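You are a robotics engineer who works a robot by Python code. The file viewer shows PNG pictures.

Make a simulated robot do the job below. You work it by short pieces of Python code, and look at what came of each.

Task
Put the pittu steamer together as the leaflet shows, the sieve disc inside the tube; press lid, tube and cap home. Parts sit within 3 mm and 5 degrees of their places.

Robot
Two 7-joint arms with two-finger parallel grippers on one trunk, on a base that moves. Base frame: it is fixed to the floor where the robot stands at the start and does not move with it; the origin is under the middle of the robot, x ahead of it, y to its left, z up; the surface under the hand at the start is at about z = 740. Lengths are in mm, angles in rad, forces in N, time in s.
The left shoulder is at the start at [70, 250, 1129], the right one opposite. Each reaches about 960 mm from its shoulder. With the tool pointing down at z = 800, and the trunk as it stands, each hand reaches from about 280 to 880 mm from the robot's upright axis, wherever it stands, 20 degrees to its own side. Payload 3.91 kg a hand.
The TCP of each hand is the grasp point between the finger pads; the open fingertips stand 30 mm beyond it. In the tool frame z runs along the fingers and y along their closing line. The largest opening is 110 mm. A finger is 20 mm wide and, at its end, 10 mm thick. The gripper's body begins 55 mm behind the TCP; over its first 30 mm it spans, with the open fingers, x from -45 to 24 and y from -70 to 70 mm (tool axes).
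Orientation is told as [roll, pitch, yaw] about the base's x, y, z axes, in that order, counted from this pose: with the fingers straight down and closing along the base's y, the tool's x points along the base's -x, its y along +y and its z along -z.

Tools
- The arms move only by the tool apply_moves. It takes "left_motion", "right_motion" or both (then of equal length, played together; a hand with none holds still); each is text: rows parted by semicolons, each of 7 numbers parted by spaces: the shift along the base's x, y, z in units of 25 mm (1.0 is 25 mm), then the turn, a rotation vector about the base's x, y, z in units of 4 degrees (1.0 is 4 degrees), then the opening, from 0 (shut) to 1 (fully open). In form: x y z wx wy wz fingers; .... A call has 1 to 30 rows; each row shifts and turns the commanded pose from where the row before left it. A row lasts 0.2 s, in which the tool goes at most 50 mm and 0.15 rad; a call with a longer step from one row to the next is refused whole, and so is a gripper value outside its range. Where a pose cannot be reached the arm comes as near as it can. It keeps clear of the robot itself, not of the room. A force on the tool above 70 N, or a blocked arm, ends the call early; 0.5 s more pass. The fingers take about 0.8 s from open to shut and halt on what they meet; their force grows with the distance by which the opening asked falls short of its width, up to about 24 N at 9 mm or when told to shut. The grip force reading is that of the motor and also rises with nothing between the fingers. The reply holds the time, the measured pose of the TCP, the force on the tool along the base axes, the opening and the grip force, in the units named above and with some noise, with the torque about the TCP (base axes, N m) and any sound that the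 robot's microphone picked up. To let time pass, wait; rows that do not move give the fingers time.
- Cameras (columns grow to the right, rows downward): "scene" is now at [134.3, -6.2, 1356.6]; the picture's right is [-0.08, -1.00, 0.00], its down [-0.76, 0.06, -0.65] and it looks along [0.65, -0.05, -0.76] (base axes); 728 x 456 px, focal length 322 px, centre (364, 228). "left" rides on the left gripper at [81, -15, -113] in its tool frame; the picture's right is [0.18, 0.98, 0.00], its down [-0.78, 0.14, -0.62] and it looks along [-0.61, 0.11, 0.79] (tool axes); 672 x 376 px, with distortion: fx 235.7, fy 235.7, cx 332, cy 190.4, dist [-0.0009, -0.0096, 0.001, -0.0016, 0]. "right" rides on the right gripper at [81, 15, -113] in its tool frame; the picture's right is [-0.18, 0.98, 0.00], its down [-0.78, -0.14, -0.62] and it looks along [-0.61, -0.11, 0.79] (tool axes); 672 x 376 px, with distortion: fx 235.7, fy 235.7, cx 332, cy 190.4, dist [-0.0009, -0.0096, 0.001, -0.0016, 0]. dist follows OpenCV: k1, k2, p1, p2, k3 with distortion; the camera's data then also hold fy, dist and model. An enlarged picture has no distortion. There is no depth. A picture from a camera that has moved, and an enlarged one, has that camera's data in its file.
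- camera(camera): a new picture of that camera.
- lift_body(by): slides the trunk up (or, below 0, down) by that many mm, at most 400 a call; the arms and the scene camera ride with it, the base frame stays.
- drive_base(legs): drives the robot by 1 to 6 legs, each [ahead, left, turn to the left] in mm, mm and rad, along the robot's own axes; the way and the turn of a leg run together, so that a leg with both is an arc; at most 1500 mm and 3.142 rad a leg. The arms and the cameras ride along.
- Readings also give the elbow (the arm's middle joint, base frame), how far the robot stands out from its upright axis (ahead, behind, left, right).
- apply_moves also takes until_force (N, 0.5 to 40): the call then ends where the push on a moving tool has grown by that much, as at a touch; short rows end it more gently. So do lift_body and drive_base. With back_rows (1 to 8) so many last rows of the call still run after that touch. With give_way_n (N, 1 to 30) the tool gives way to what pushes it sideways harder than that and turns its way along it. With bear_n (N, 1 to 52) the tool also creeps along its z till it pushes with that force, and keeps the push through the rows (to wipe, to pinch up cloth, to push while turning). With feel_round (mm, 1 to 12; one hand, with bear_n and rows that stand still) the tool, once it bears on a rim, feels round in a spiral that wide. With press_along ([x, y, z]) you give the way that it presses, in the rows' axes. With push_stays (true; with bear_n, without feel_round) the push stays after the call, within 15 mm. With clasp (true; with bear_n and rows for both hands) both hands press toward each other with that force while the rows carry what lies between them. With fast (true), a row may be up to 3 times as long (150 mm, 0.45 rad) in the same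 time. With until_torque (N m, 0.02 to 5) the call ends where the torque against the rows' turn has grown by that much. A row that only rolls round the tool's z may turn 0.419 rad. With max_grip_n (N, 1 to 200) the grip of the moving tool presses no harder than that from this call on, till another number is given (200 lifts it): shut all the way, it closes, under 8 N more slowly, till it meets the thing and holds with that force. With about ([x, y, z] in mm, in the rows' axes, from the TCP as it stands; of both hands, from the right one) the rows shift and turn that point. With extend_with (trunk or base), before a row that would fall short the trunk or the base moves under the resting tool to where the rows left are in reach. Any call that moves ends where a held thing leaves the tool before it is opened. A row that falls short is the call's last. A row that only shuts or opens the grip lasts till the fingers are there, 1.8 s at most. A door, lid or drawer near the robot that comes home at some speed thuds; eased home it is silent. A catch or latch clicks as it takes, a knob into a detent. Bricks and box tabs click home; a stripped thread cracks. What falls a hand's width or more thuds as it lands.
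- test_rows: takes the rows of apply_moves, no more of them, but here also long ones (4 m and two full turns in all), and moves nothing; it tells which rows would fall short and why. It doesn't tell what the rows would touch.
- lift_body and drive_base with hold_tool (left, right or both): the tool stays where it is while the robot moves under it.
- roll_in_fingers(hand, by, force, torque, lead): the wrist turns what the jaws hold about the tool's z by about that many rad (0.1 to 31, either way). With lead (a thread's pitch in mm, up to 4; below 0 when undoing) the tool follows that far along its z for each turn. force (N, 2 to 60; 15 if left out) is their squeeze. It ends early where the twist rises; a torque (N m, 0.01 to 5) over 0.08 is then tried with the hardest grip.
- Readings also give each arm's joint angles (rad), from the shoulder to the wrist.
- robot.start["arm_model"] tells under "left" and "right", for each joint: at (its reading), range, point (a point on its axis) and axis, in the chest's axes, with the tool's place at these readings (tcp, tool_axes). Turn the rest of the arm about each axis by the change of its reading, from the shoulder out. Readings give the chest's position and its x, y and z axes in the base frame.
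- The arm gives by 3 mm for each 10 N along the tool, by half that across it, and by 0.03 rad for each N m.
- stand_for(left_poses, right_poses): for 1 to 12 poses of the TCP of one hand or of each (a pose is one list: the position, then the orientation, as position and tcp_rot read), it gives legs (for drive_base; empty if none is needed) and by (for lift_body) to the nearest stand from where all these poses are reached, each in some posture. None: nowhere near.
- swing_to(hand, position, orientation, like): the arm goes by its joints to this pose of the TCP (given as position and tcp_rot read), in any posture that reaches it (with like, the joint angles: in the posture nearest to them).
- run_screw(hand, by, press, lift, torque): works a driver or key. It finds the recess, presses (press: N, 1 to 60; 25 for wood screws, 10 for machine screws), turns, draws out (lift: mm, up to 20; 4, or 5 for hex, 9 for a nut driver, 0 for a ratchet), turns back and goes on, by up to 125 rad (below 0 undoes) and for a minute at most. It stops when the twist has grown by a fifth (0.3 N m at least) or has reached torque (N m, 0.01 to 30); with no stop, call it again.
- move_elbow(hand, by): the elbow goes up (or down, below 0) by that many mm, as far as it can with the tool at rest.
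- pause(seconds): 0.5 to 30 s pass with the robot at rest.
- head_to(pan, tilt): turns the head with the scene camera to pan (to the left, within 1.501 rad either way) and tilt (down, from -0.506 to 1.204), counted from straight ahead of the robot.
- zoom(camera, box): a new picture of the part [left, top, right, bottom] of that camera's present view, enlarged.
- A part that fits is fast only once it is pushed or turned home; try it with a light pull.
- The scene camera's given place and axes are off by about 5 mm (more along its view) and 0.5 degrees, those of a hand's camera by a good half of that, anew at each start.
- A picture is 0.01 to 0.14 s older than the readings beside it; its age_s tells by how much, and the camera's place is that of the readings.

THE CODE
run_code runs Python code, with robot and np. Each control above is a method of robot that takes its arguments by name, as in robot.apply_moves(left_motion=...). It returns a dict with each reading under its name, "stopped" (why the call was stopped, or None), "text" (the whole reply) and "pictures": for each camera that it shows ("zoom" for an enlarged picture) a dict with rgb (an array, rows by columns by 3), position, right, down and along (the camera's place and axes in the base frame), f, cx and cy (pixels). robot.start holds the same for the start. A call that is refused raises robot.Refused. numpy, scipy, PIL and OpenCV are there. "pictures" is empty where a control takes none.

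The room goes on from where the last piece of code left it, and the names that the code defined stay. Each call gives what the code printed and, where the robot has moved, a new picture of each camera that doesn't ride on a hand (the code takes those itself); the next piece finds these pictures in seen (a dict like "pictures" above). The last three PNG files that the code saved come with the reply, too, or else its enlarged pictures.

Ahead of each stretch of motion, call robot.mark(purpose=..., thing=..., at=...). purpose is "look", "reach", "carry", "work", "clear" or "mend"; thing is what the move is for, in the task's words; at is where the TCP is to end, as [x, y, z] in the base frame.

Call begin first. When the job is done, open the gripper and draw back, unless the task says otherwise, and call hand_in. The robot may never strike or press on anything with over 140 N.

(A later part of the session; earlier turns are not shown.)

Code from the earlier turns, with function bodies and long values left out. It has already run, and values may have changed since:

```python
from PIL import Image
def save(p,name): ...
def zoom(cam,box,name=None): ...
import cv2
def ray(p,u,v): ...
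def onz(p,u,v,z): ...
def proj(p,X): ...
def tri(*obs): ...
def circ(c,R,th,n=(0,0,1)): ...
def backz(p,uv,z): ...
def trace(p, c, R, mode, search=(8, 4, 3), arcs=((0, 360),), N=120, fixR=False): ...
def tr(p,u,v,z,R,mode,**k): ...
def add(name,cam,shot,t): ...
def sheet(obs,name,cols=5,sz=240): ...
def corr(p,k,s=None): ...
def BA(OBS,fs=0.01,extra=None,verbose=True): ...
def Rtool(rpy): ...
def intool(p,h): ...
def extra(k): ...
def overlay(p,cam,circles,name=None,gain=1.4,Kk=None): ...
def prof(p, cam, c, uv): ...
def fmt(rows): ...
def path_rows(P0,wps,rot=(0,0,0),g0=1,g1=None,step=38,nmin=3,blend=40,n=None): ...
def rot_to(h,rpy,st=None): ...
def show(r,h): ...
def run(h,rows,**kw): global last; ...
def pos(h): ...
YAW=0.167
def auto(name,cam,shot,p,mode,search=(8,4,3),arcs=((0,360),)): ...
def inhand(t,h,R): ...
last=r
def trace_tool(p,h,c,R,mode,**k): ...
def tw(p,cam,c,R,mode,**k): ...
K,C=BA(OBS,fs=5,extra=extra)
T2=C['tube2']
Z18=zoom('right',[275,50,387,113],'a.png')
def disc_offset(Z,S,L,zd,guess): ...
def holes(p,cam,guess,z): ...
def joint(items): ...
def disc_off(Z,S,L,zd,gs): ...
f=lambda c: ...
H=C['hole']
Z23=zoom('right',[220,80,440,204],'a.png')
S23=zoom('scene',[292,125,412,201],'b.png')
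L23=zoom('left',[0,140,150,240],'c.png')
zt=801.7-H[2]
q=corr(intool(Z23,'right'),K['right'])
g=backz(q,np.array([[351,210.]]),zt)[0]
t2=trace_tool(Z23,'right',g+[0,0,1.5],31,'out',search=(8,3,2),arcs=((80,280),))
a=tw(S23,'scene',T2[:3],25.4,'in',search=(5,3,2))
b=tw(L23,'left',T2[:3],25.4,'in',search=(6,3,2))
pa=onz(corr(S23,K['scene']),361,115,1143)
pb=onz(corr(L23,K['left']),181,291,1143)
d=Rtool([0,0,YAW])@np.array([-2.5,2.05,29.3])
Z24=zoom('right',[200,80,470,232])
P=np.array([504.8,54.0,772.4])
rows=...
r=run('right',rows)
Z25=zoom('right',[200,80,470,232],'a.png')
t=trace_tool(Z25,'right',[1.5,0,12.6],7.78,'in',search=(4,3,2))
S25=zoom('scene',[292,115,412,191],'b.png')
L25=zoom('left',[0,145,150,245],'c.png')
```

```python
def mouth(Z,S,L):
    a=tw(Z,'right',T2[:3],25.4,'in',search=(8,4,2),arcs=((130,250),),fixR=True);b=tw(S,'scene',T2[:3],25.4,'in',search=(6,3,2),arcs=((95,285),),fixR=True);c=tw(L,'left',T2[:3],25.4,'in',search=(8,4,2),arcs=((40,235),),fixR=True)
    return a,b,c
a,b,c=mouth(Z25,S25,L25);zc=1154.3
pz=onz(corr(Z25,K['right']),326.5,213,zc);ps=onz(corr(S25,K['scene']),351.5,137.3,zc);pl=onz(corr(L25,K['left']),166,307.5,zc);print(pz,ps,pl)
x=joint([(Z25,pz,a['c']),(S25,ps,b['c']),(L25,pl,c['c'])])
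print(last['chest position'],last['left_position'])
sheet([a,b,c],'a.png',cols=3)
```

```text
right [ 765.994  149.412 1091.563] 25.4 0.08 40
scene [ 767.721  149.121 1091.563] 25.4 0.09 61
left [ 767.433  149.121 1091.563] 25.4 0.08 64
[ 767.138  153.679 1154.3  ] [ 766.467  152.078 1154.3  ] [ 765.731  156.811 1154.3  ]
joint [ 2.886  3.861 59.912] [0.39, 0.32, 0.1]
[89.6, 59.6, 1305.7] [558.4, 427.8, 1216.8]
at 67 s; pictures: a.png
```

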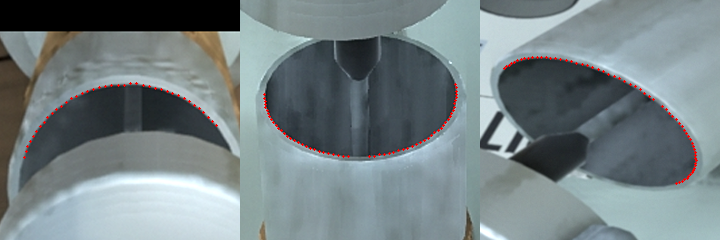

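```python
rows=[np.r_[-1.8/25,-2.0/25,-1/25,0,0,0,0],np.r_[-1.6/25,-1.85/25,-2/25,0,0,0,0]]+[np.r_[0,0,-2.5/25,0,0,0,0]]*4+[np.r_[0,0,-4.3/25,0,0,0,0]]*5
r=run('right',rows,until_force=5)
Z26=zoom('right',[200,80,470,232],'a.png');print(Z26['position'])
S26=zoom('scene',[292,115,412,191],'b.png');L26=zoom('left',[0,145,150,245],'c.png')
```

```text
t 69.7 right [767.1, 146.8, 1134.8] [0.003, 0.002, 0.166] F [-0.2, 0.0, -1.2] T [0.02, 0.0, 0.0] open 60.9 grip 23.9 stopped None
  >> right joints allow a turn about the tool's z of: [5.236, -0.698]
[ 685.3  147.9 1248.5]
at 70 s; pictures: scene, a.png, b.png, c.png
```

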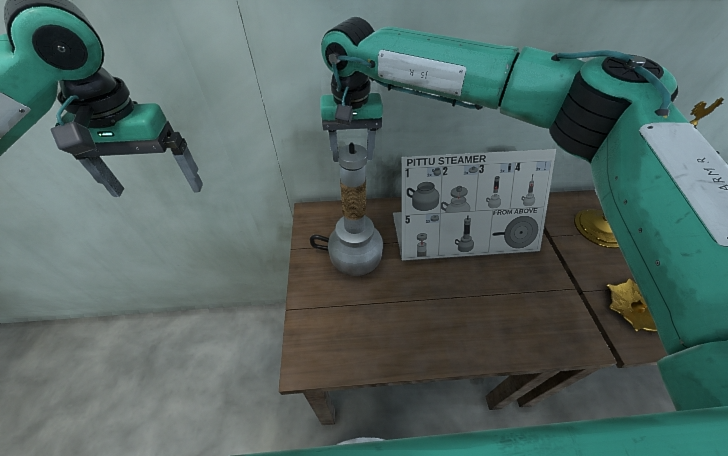

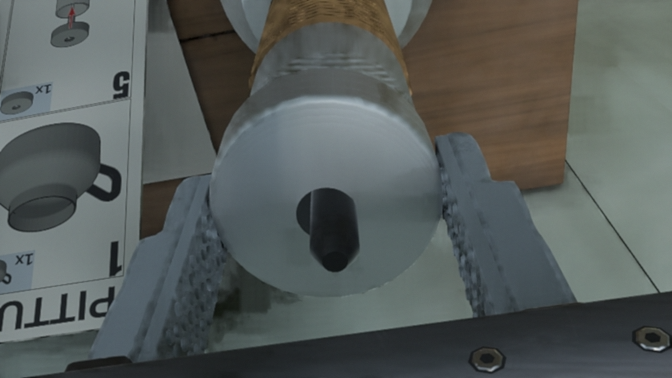

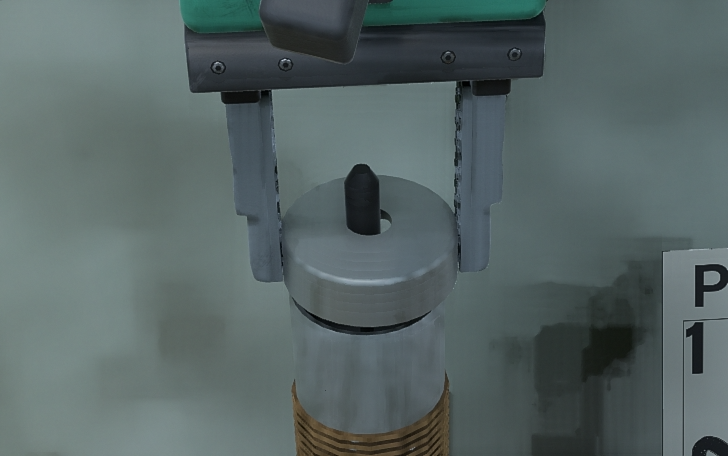

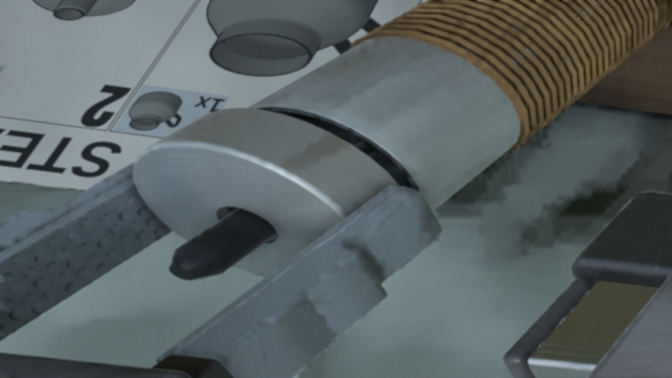

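```python
def shift(p,q,box):
    l,t,r_,b_=box;f=lambda z:z['rgb'][t:b_,l:r_].astype(np.float32).mean(2)
    return cv2.phaseCorrelate(f(p),f(q),cv2.createHanningWindow((r_-l,b_-t),cv2.CV_32F))
print(shift(S25,S26,(260,360,480,456)),shift(L25,L26,(380,0,672,150)))
zc=1120
ps=onz(corr(S25,K['scene']),369,221,zc);pl=onz(corr(L25,K['left']),247,225,zc);print(ps,pl)
x=joint([(S25,ps,b['c']),(L25,pl,c['c'])])
pa=onz(corr(S25,K['scene']),362,169.5,1141.5);pb=onz(corr(L25,K['left']),179,272,1141.5)
tip=joint([(S25,pa,b['c']),(L25,pb,c['c'])])
q=corr(intool(Z26,'right'),K['right']);tt_=backz(q,np.array([[334.5,262.]]),12.6-(tip[2]-x[2]))[0];print('tip in tool',tt_, 'cap minus tip',Rtool([0,0,YAW])@(np.array([1.5,0.04,12.6])-tt_))
S26r=dict(S25);S26r['rgb']=S26['rgb'];L26r=dict(L25);L26r['rgb']=L26['rgb']
e=tw(S26r,'scene',[767.5,147.3,1100],30.5,'out',search=(6,3,2),arcs=((135,245),),fixR=True)
f_=tw(L26r,'left',[767.5,147.3,1100],30.5,'out',search=(8,3,2),arcs=((100,185),),fixR=True)
xb=joint([(S25,e['c'],b['c']),(L25,f_['c'],c['c'])])
sheet([e,f_],'a.png',cols=2,sz=300)
```

```text
((0.31125697824231224, -0.08977442091371302), 0.985540755059984) ((-0.09143527046327904, 0.11955016485278236), 0.8842088309393988)
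[ 767.36   147.287 1120.   ] [ 767.097  148.166 1120.   ]
joint [ 0.518 -1.719 27.793] [0.01, 0.01]
joint [-1.06  -0.15  50.134] [0.07, 0.07]
tip in tool [ 2.43   2.154 -9.74 ] cap minus tip [  1.268  -1.93  -22.34 ]
scene [ 765.44   147.321 1100.   ] 30.5 0.12 32
left [ 765.207  149.442 1100.   ] 30.5 0.12 26
joint [-0.155 -1.517  6.758] [0.0, 0.0]
at 70 s; pictures: a.png
```

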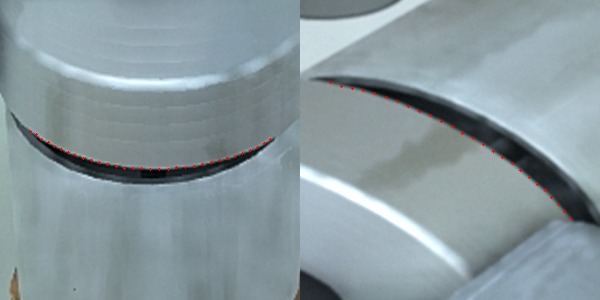

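```python
rows=[np.r_[-0.1/25,1.4/25,-1.5/25,0,0,0,0],np.r_[0,0,-1.5/25,0,0,0,0]]+[np.r_[0,0,-2.4/25,0,0,0,0]]*13
r=run('right',rows,until_force=7)
Z27=zoom('right',[200,80,470,232],'a.png');print(Z27['position'])
S27=zoom('scene',[292,115,412,191],'b.png');L27=zoom('left',[0,145,150,245],'c.png')
```

```text
t 72.7 right [766.1, 148.8, 1112.6] [-0.001, 0.001, 0.166] F [0.7, -0.6, -2.3] T [-0.09, 0.01, 0.02] open 60.9 grip 24.1 stopped stopped in row 13 (right hand): the force on the tool changed by as much as was asked; the commanded pose now lies on the row's line, as far along as the tool got
  >> right joints allow a turn about the tool's z of: [5.236, -0.698]
  >> heard: snap
  >> stopped in row 13 (right hand): the force on the tool changed by as much as was asked; the commanded pose now lies on the row's line, as far along as the tool got
[ 686.1  150.8 1224.1]
at 73 s; pictures: scene, a.png, b.png, c.png
```

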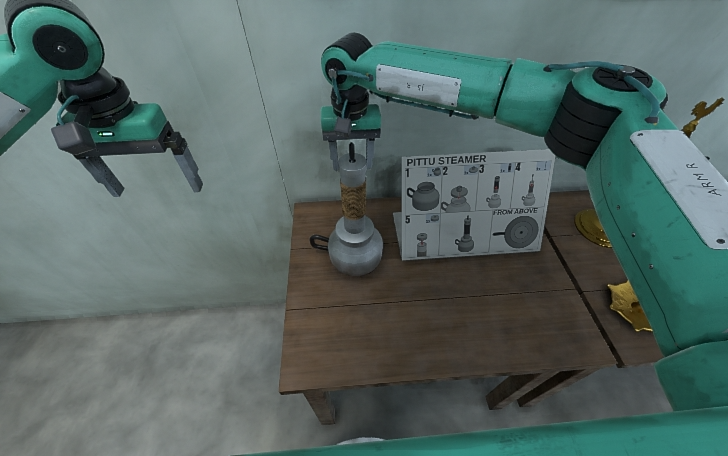

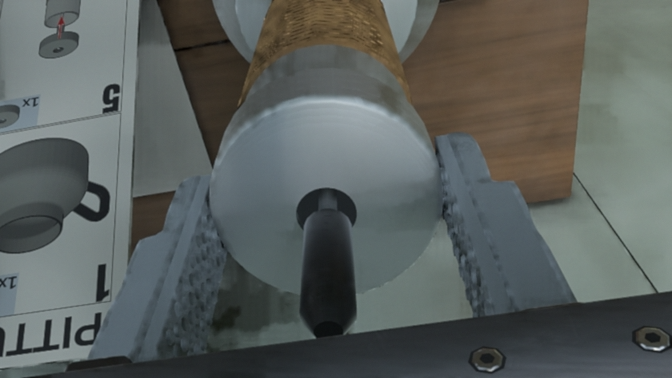

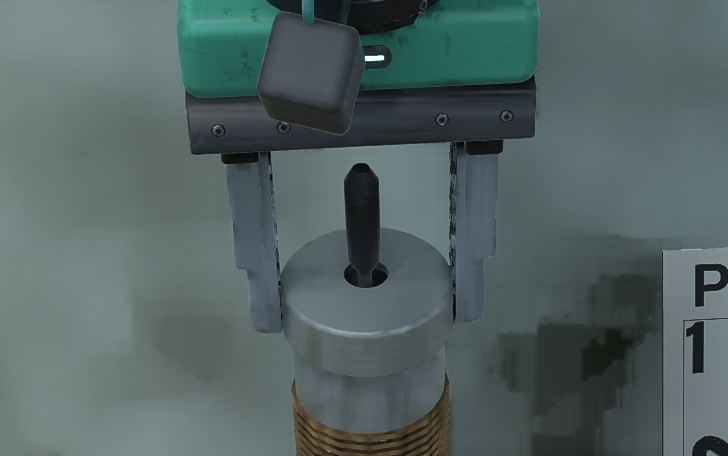

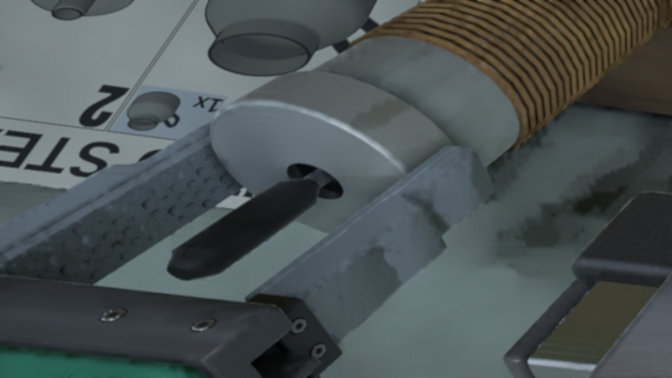

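```python
robot.mark(purpose='work',thing='cap',at=[767,149,1110])
r=run('right',[np.r_[0,0,-4.3/25,0,0,0,0]]*3+[np.zeros(7)]*2)
Z28=zoom('right',[200,80,470,232]);print(Z28['position'])
Fz=r['right_mean force'][2];up=(Fz+3.5)/2.05;print(up)
r=run('right',[np.r_[0,0,v*up/25,0,0,0,0] for v in (.45,.35,.2)]+[np.zeros(7)]*3)
Z29=zoom('right',[200,80,470,232],'a.png');print(Z29['position'])
S29=zoom('scene',[292,115,412,191],'b.png');L29=zoom('left',[0,145,150,245],'c.png')
```

```text
t 74.1 right [766.7, 148.7, 1110.1] [0.004, -0.004, 0.166] F [0.6, -2.1, 22.4] T [-0.13, 0.05, 0.05] open 60.9 grip 23.9 stopped None
  >> left_mean force: [0.16, 0.04, 0.42]
  >> right_mean force: [0.72, -1.64, 22.46]
  >> right joints allow a turn about the tool's z of: [5.061, -0.698]
[ 683.1  151.2 1225.1]
12.663414634146344
t 75.3 right [766.9, 148.3, 1110.2] [0.004, -0.003, 0.166] F [1.2, -0.3, -4.2] T [0.03, -0.12, 0.01] open 60.9 grip 23.9 stopped None
  >> left_mean force: [0.1, -0.21, -0.24]
  >> right_mean force: [0.52, -0.43, -2.97]
  >> right joints allow a turn about the tool's z of: [5.236, -0.698]
[ 684.   150.3 1224.7]
at 75 s; pictures: scene, a.png, b.png, c.png
```

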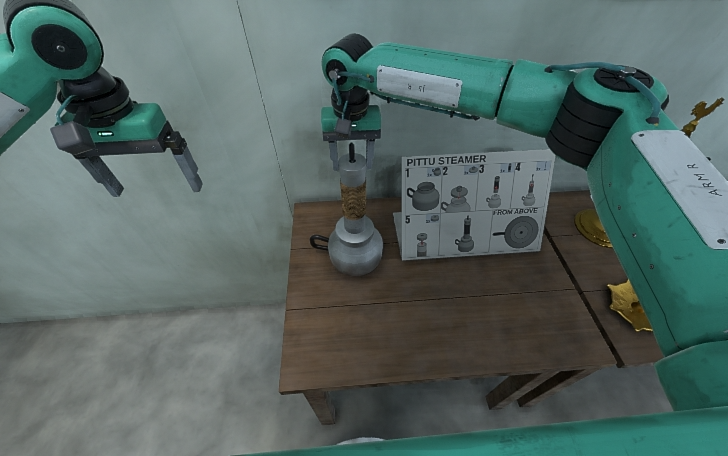

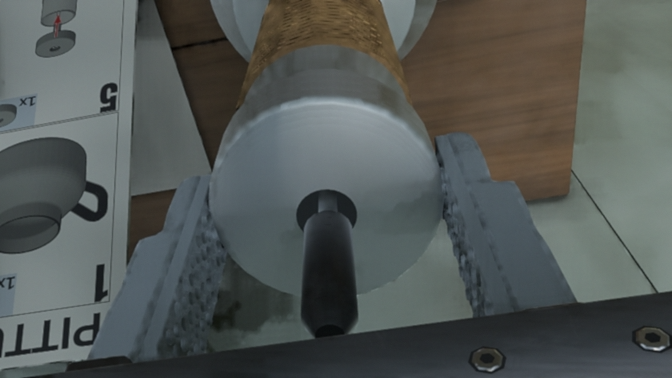

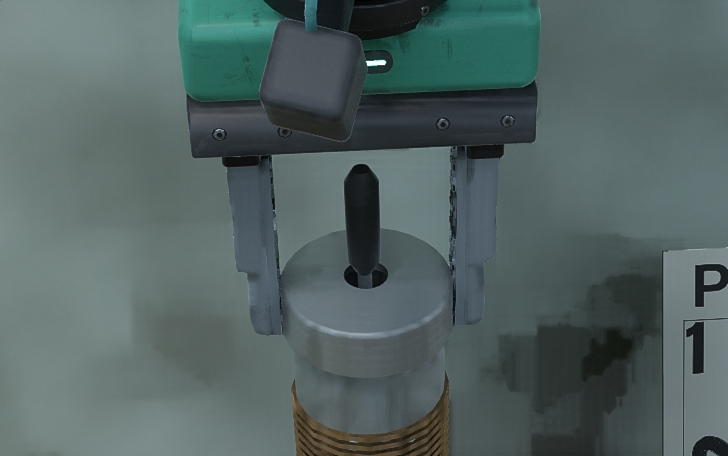

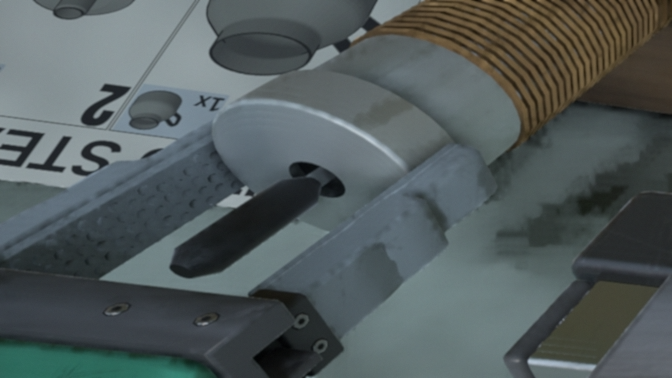

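```python
robot.mark(purpose='clear',thing='cap',at=[610,-20,1180])
r=run('right',[np.r_[0,0,0,0,0,0,0.9]])
P=pos('right')
rows=path_rows(P,[P+[-95,-16,45],[610,-20,1180]],g0=0.9,g1=1,blend=35,step=36)
r=run('right',rows)
S30=zoom('scene',[240,135,470,280],'a.png');S30t=zoom('scene',[292,125,412,201]);S30b=zoom('scene',[292,190,412,266],'b.png');L30=zoom('left',[0,55,260,235],'c.png')
L30t=zoom('left',[0,145,150,245]);L30b=zoom('left',[90,75,230,175])
```

```text
t 76.4 right [766.4, 148.4, 1112.8] [0.004, -0.001, 0.166] F [-0.3, -0.4, -0.1] T [0.01, 0.03, -0.02] open 98.9 grip 0.0 stopped None
  >> left_mean force: [-0.13, 0.11, -0.16]
  >> right_mean force: [-0.16, -0.03, -0.94]
  >> right joints allow a turn about the tool's z of: [5.236, -0.698]
t 78.9 right [609.6, -19.9, 1180.5] [0.003, -0.003, 0.166] F [0.2, -0.1, 1.7] T [-0.01, 0.02, 0.03] open 109.9 grip 0.0 stopped None
  >> right joints allow a turn about the tool's z of: [4.887, -1.047]
at 79 s; pictures: scene, a.png, b.png, c.png
```

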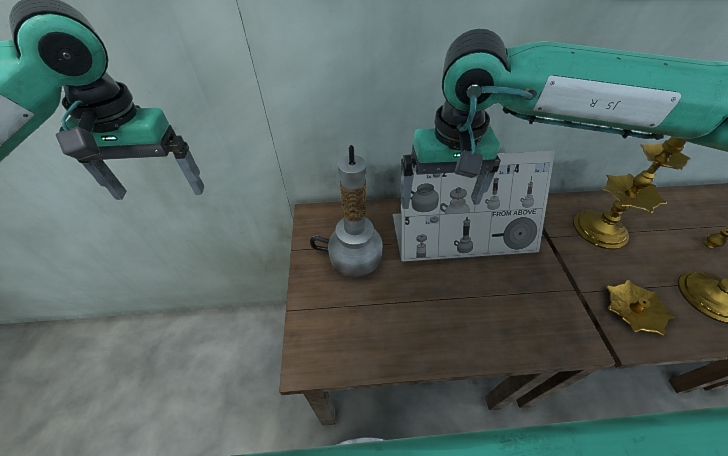

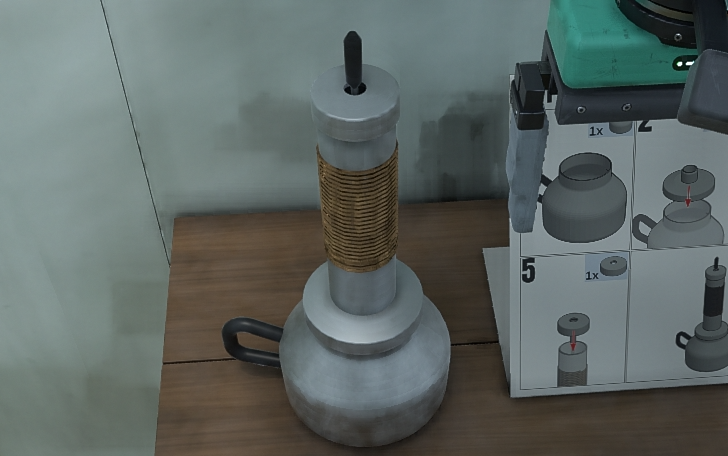

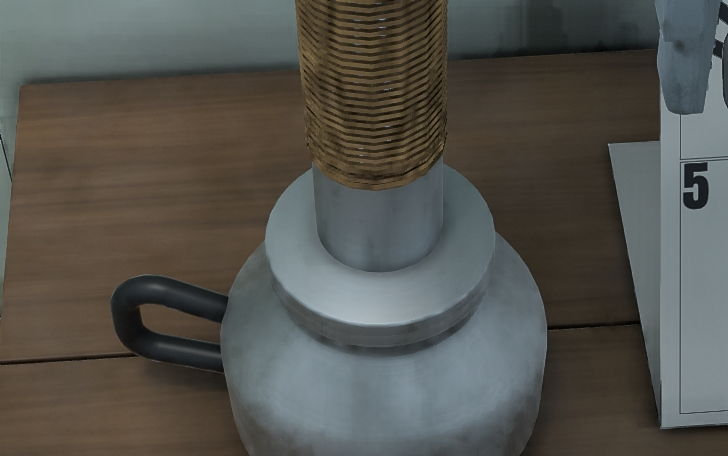

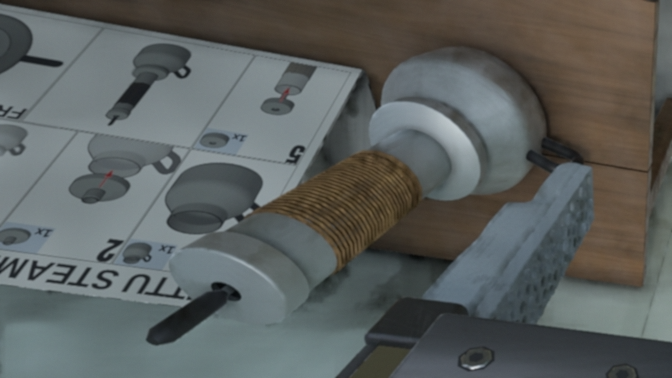

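```python
cl=[767.6,149.2,876.3]
a=tw(S30b,'scene',cl,50.9,'out',search=(6,3,2),arcs=((55,95),(275,325)),fixR=True);b=tw(L30b,'left',cl,50.9,'out',search=(6,3,2),arcs=((0,45),(228,275)),fixR=True)
print('lid');joint([(S30b,a['c'],np.zeros(3)),(L30b,b['c'],np.zeros(3))])
e=tw(S30t,'scene',[767.7,149,1096],7.78,'in',search=(5,3,2),arcs=((70,300),),fixR=True);f_=tw(L30t,'left',[767.7,149,1096],7.78,'in',search=(6,3,2),arcs=((30,250),),fixR=True)
print('cap');joint([(S30t,e['c'],np.zeros(3)),(L30t,f_['c'],np.zeros(3))])
cs=[[767.6,149.1,876.3,50.9],[767.6,149.1,882.8,27.85],[767.6,149.1,1075.5,30.5],[767.6,149.1,1096,7.8],[767.6,149.1,1141.6,3]]
overlay(S30,'scene',cs,'a.png');overlay(L30,'left',cs,'b.png')
q=corr(Z18,K['right'])
im=np.clip(Z18['rgb'][10:110,250:420]*3.0,0,255).astype(np.uint8);Image.fromarray(cv2.resize(im,None,fx=4,fy=4,interpolation=cv2.INTER_CUBIC)).save('c.png')
```

```text
scene [766.089 149.023 876.3  ] 50.9 0.17 30
left [765.49  150.798 876.3  ] 50.9 0.19 31
lid
joint [767.35  149.346 874.113] [0.44, 0.44]
scene [ 768.51   149.271 1096.   ] 7.78 0.1 77
left [ 768.271  148.979 1096.   ] 7.78 0.09 74
cap
joint [ 768.047  149.215 1096.278] [0.07, 0.07]
at 79 s; pictures: a.png, b.png, c.png
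```

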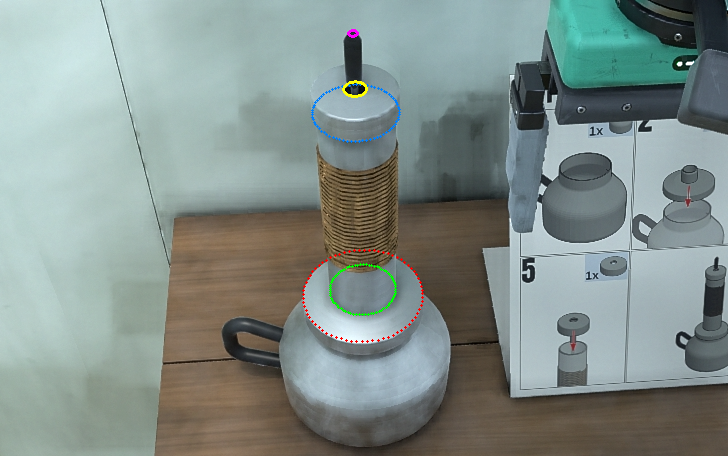

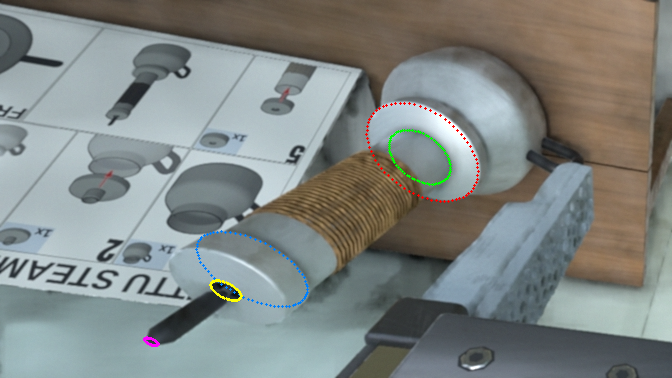

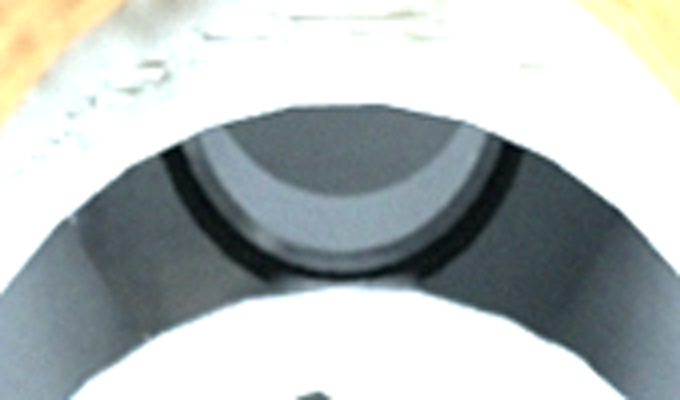

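Request:
hand_in()

```text
Handed in.
```

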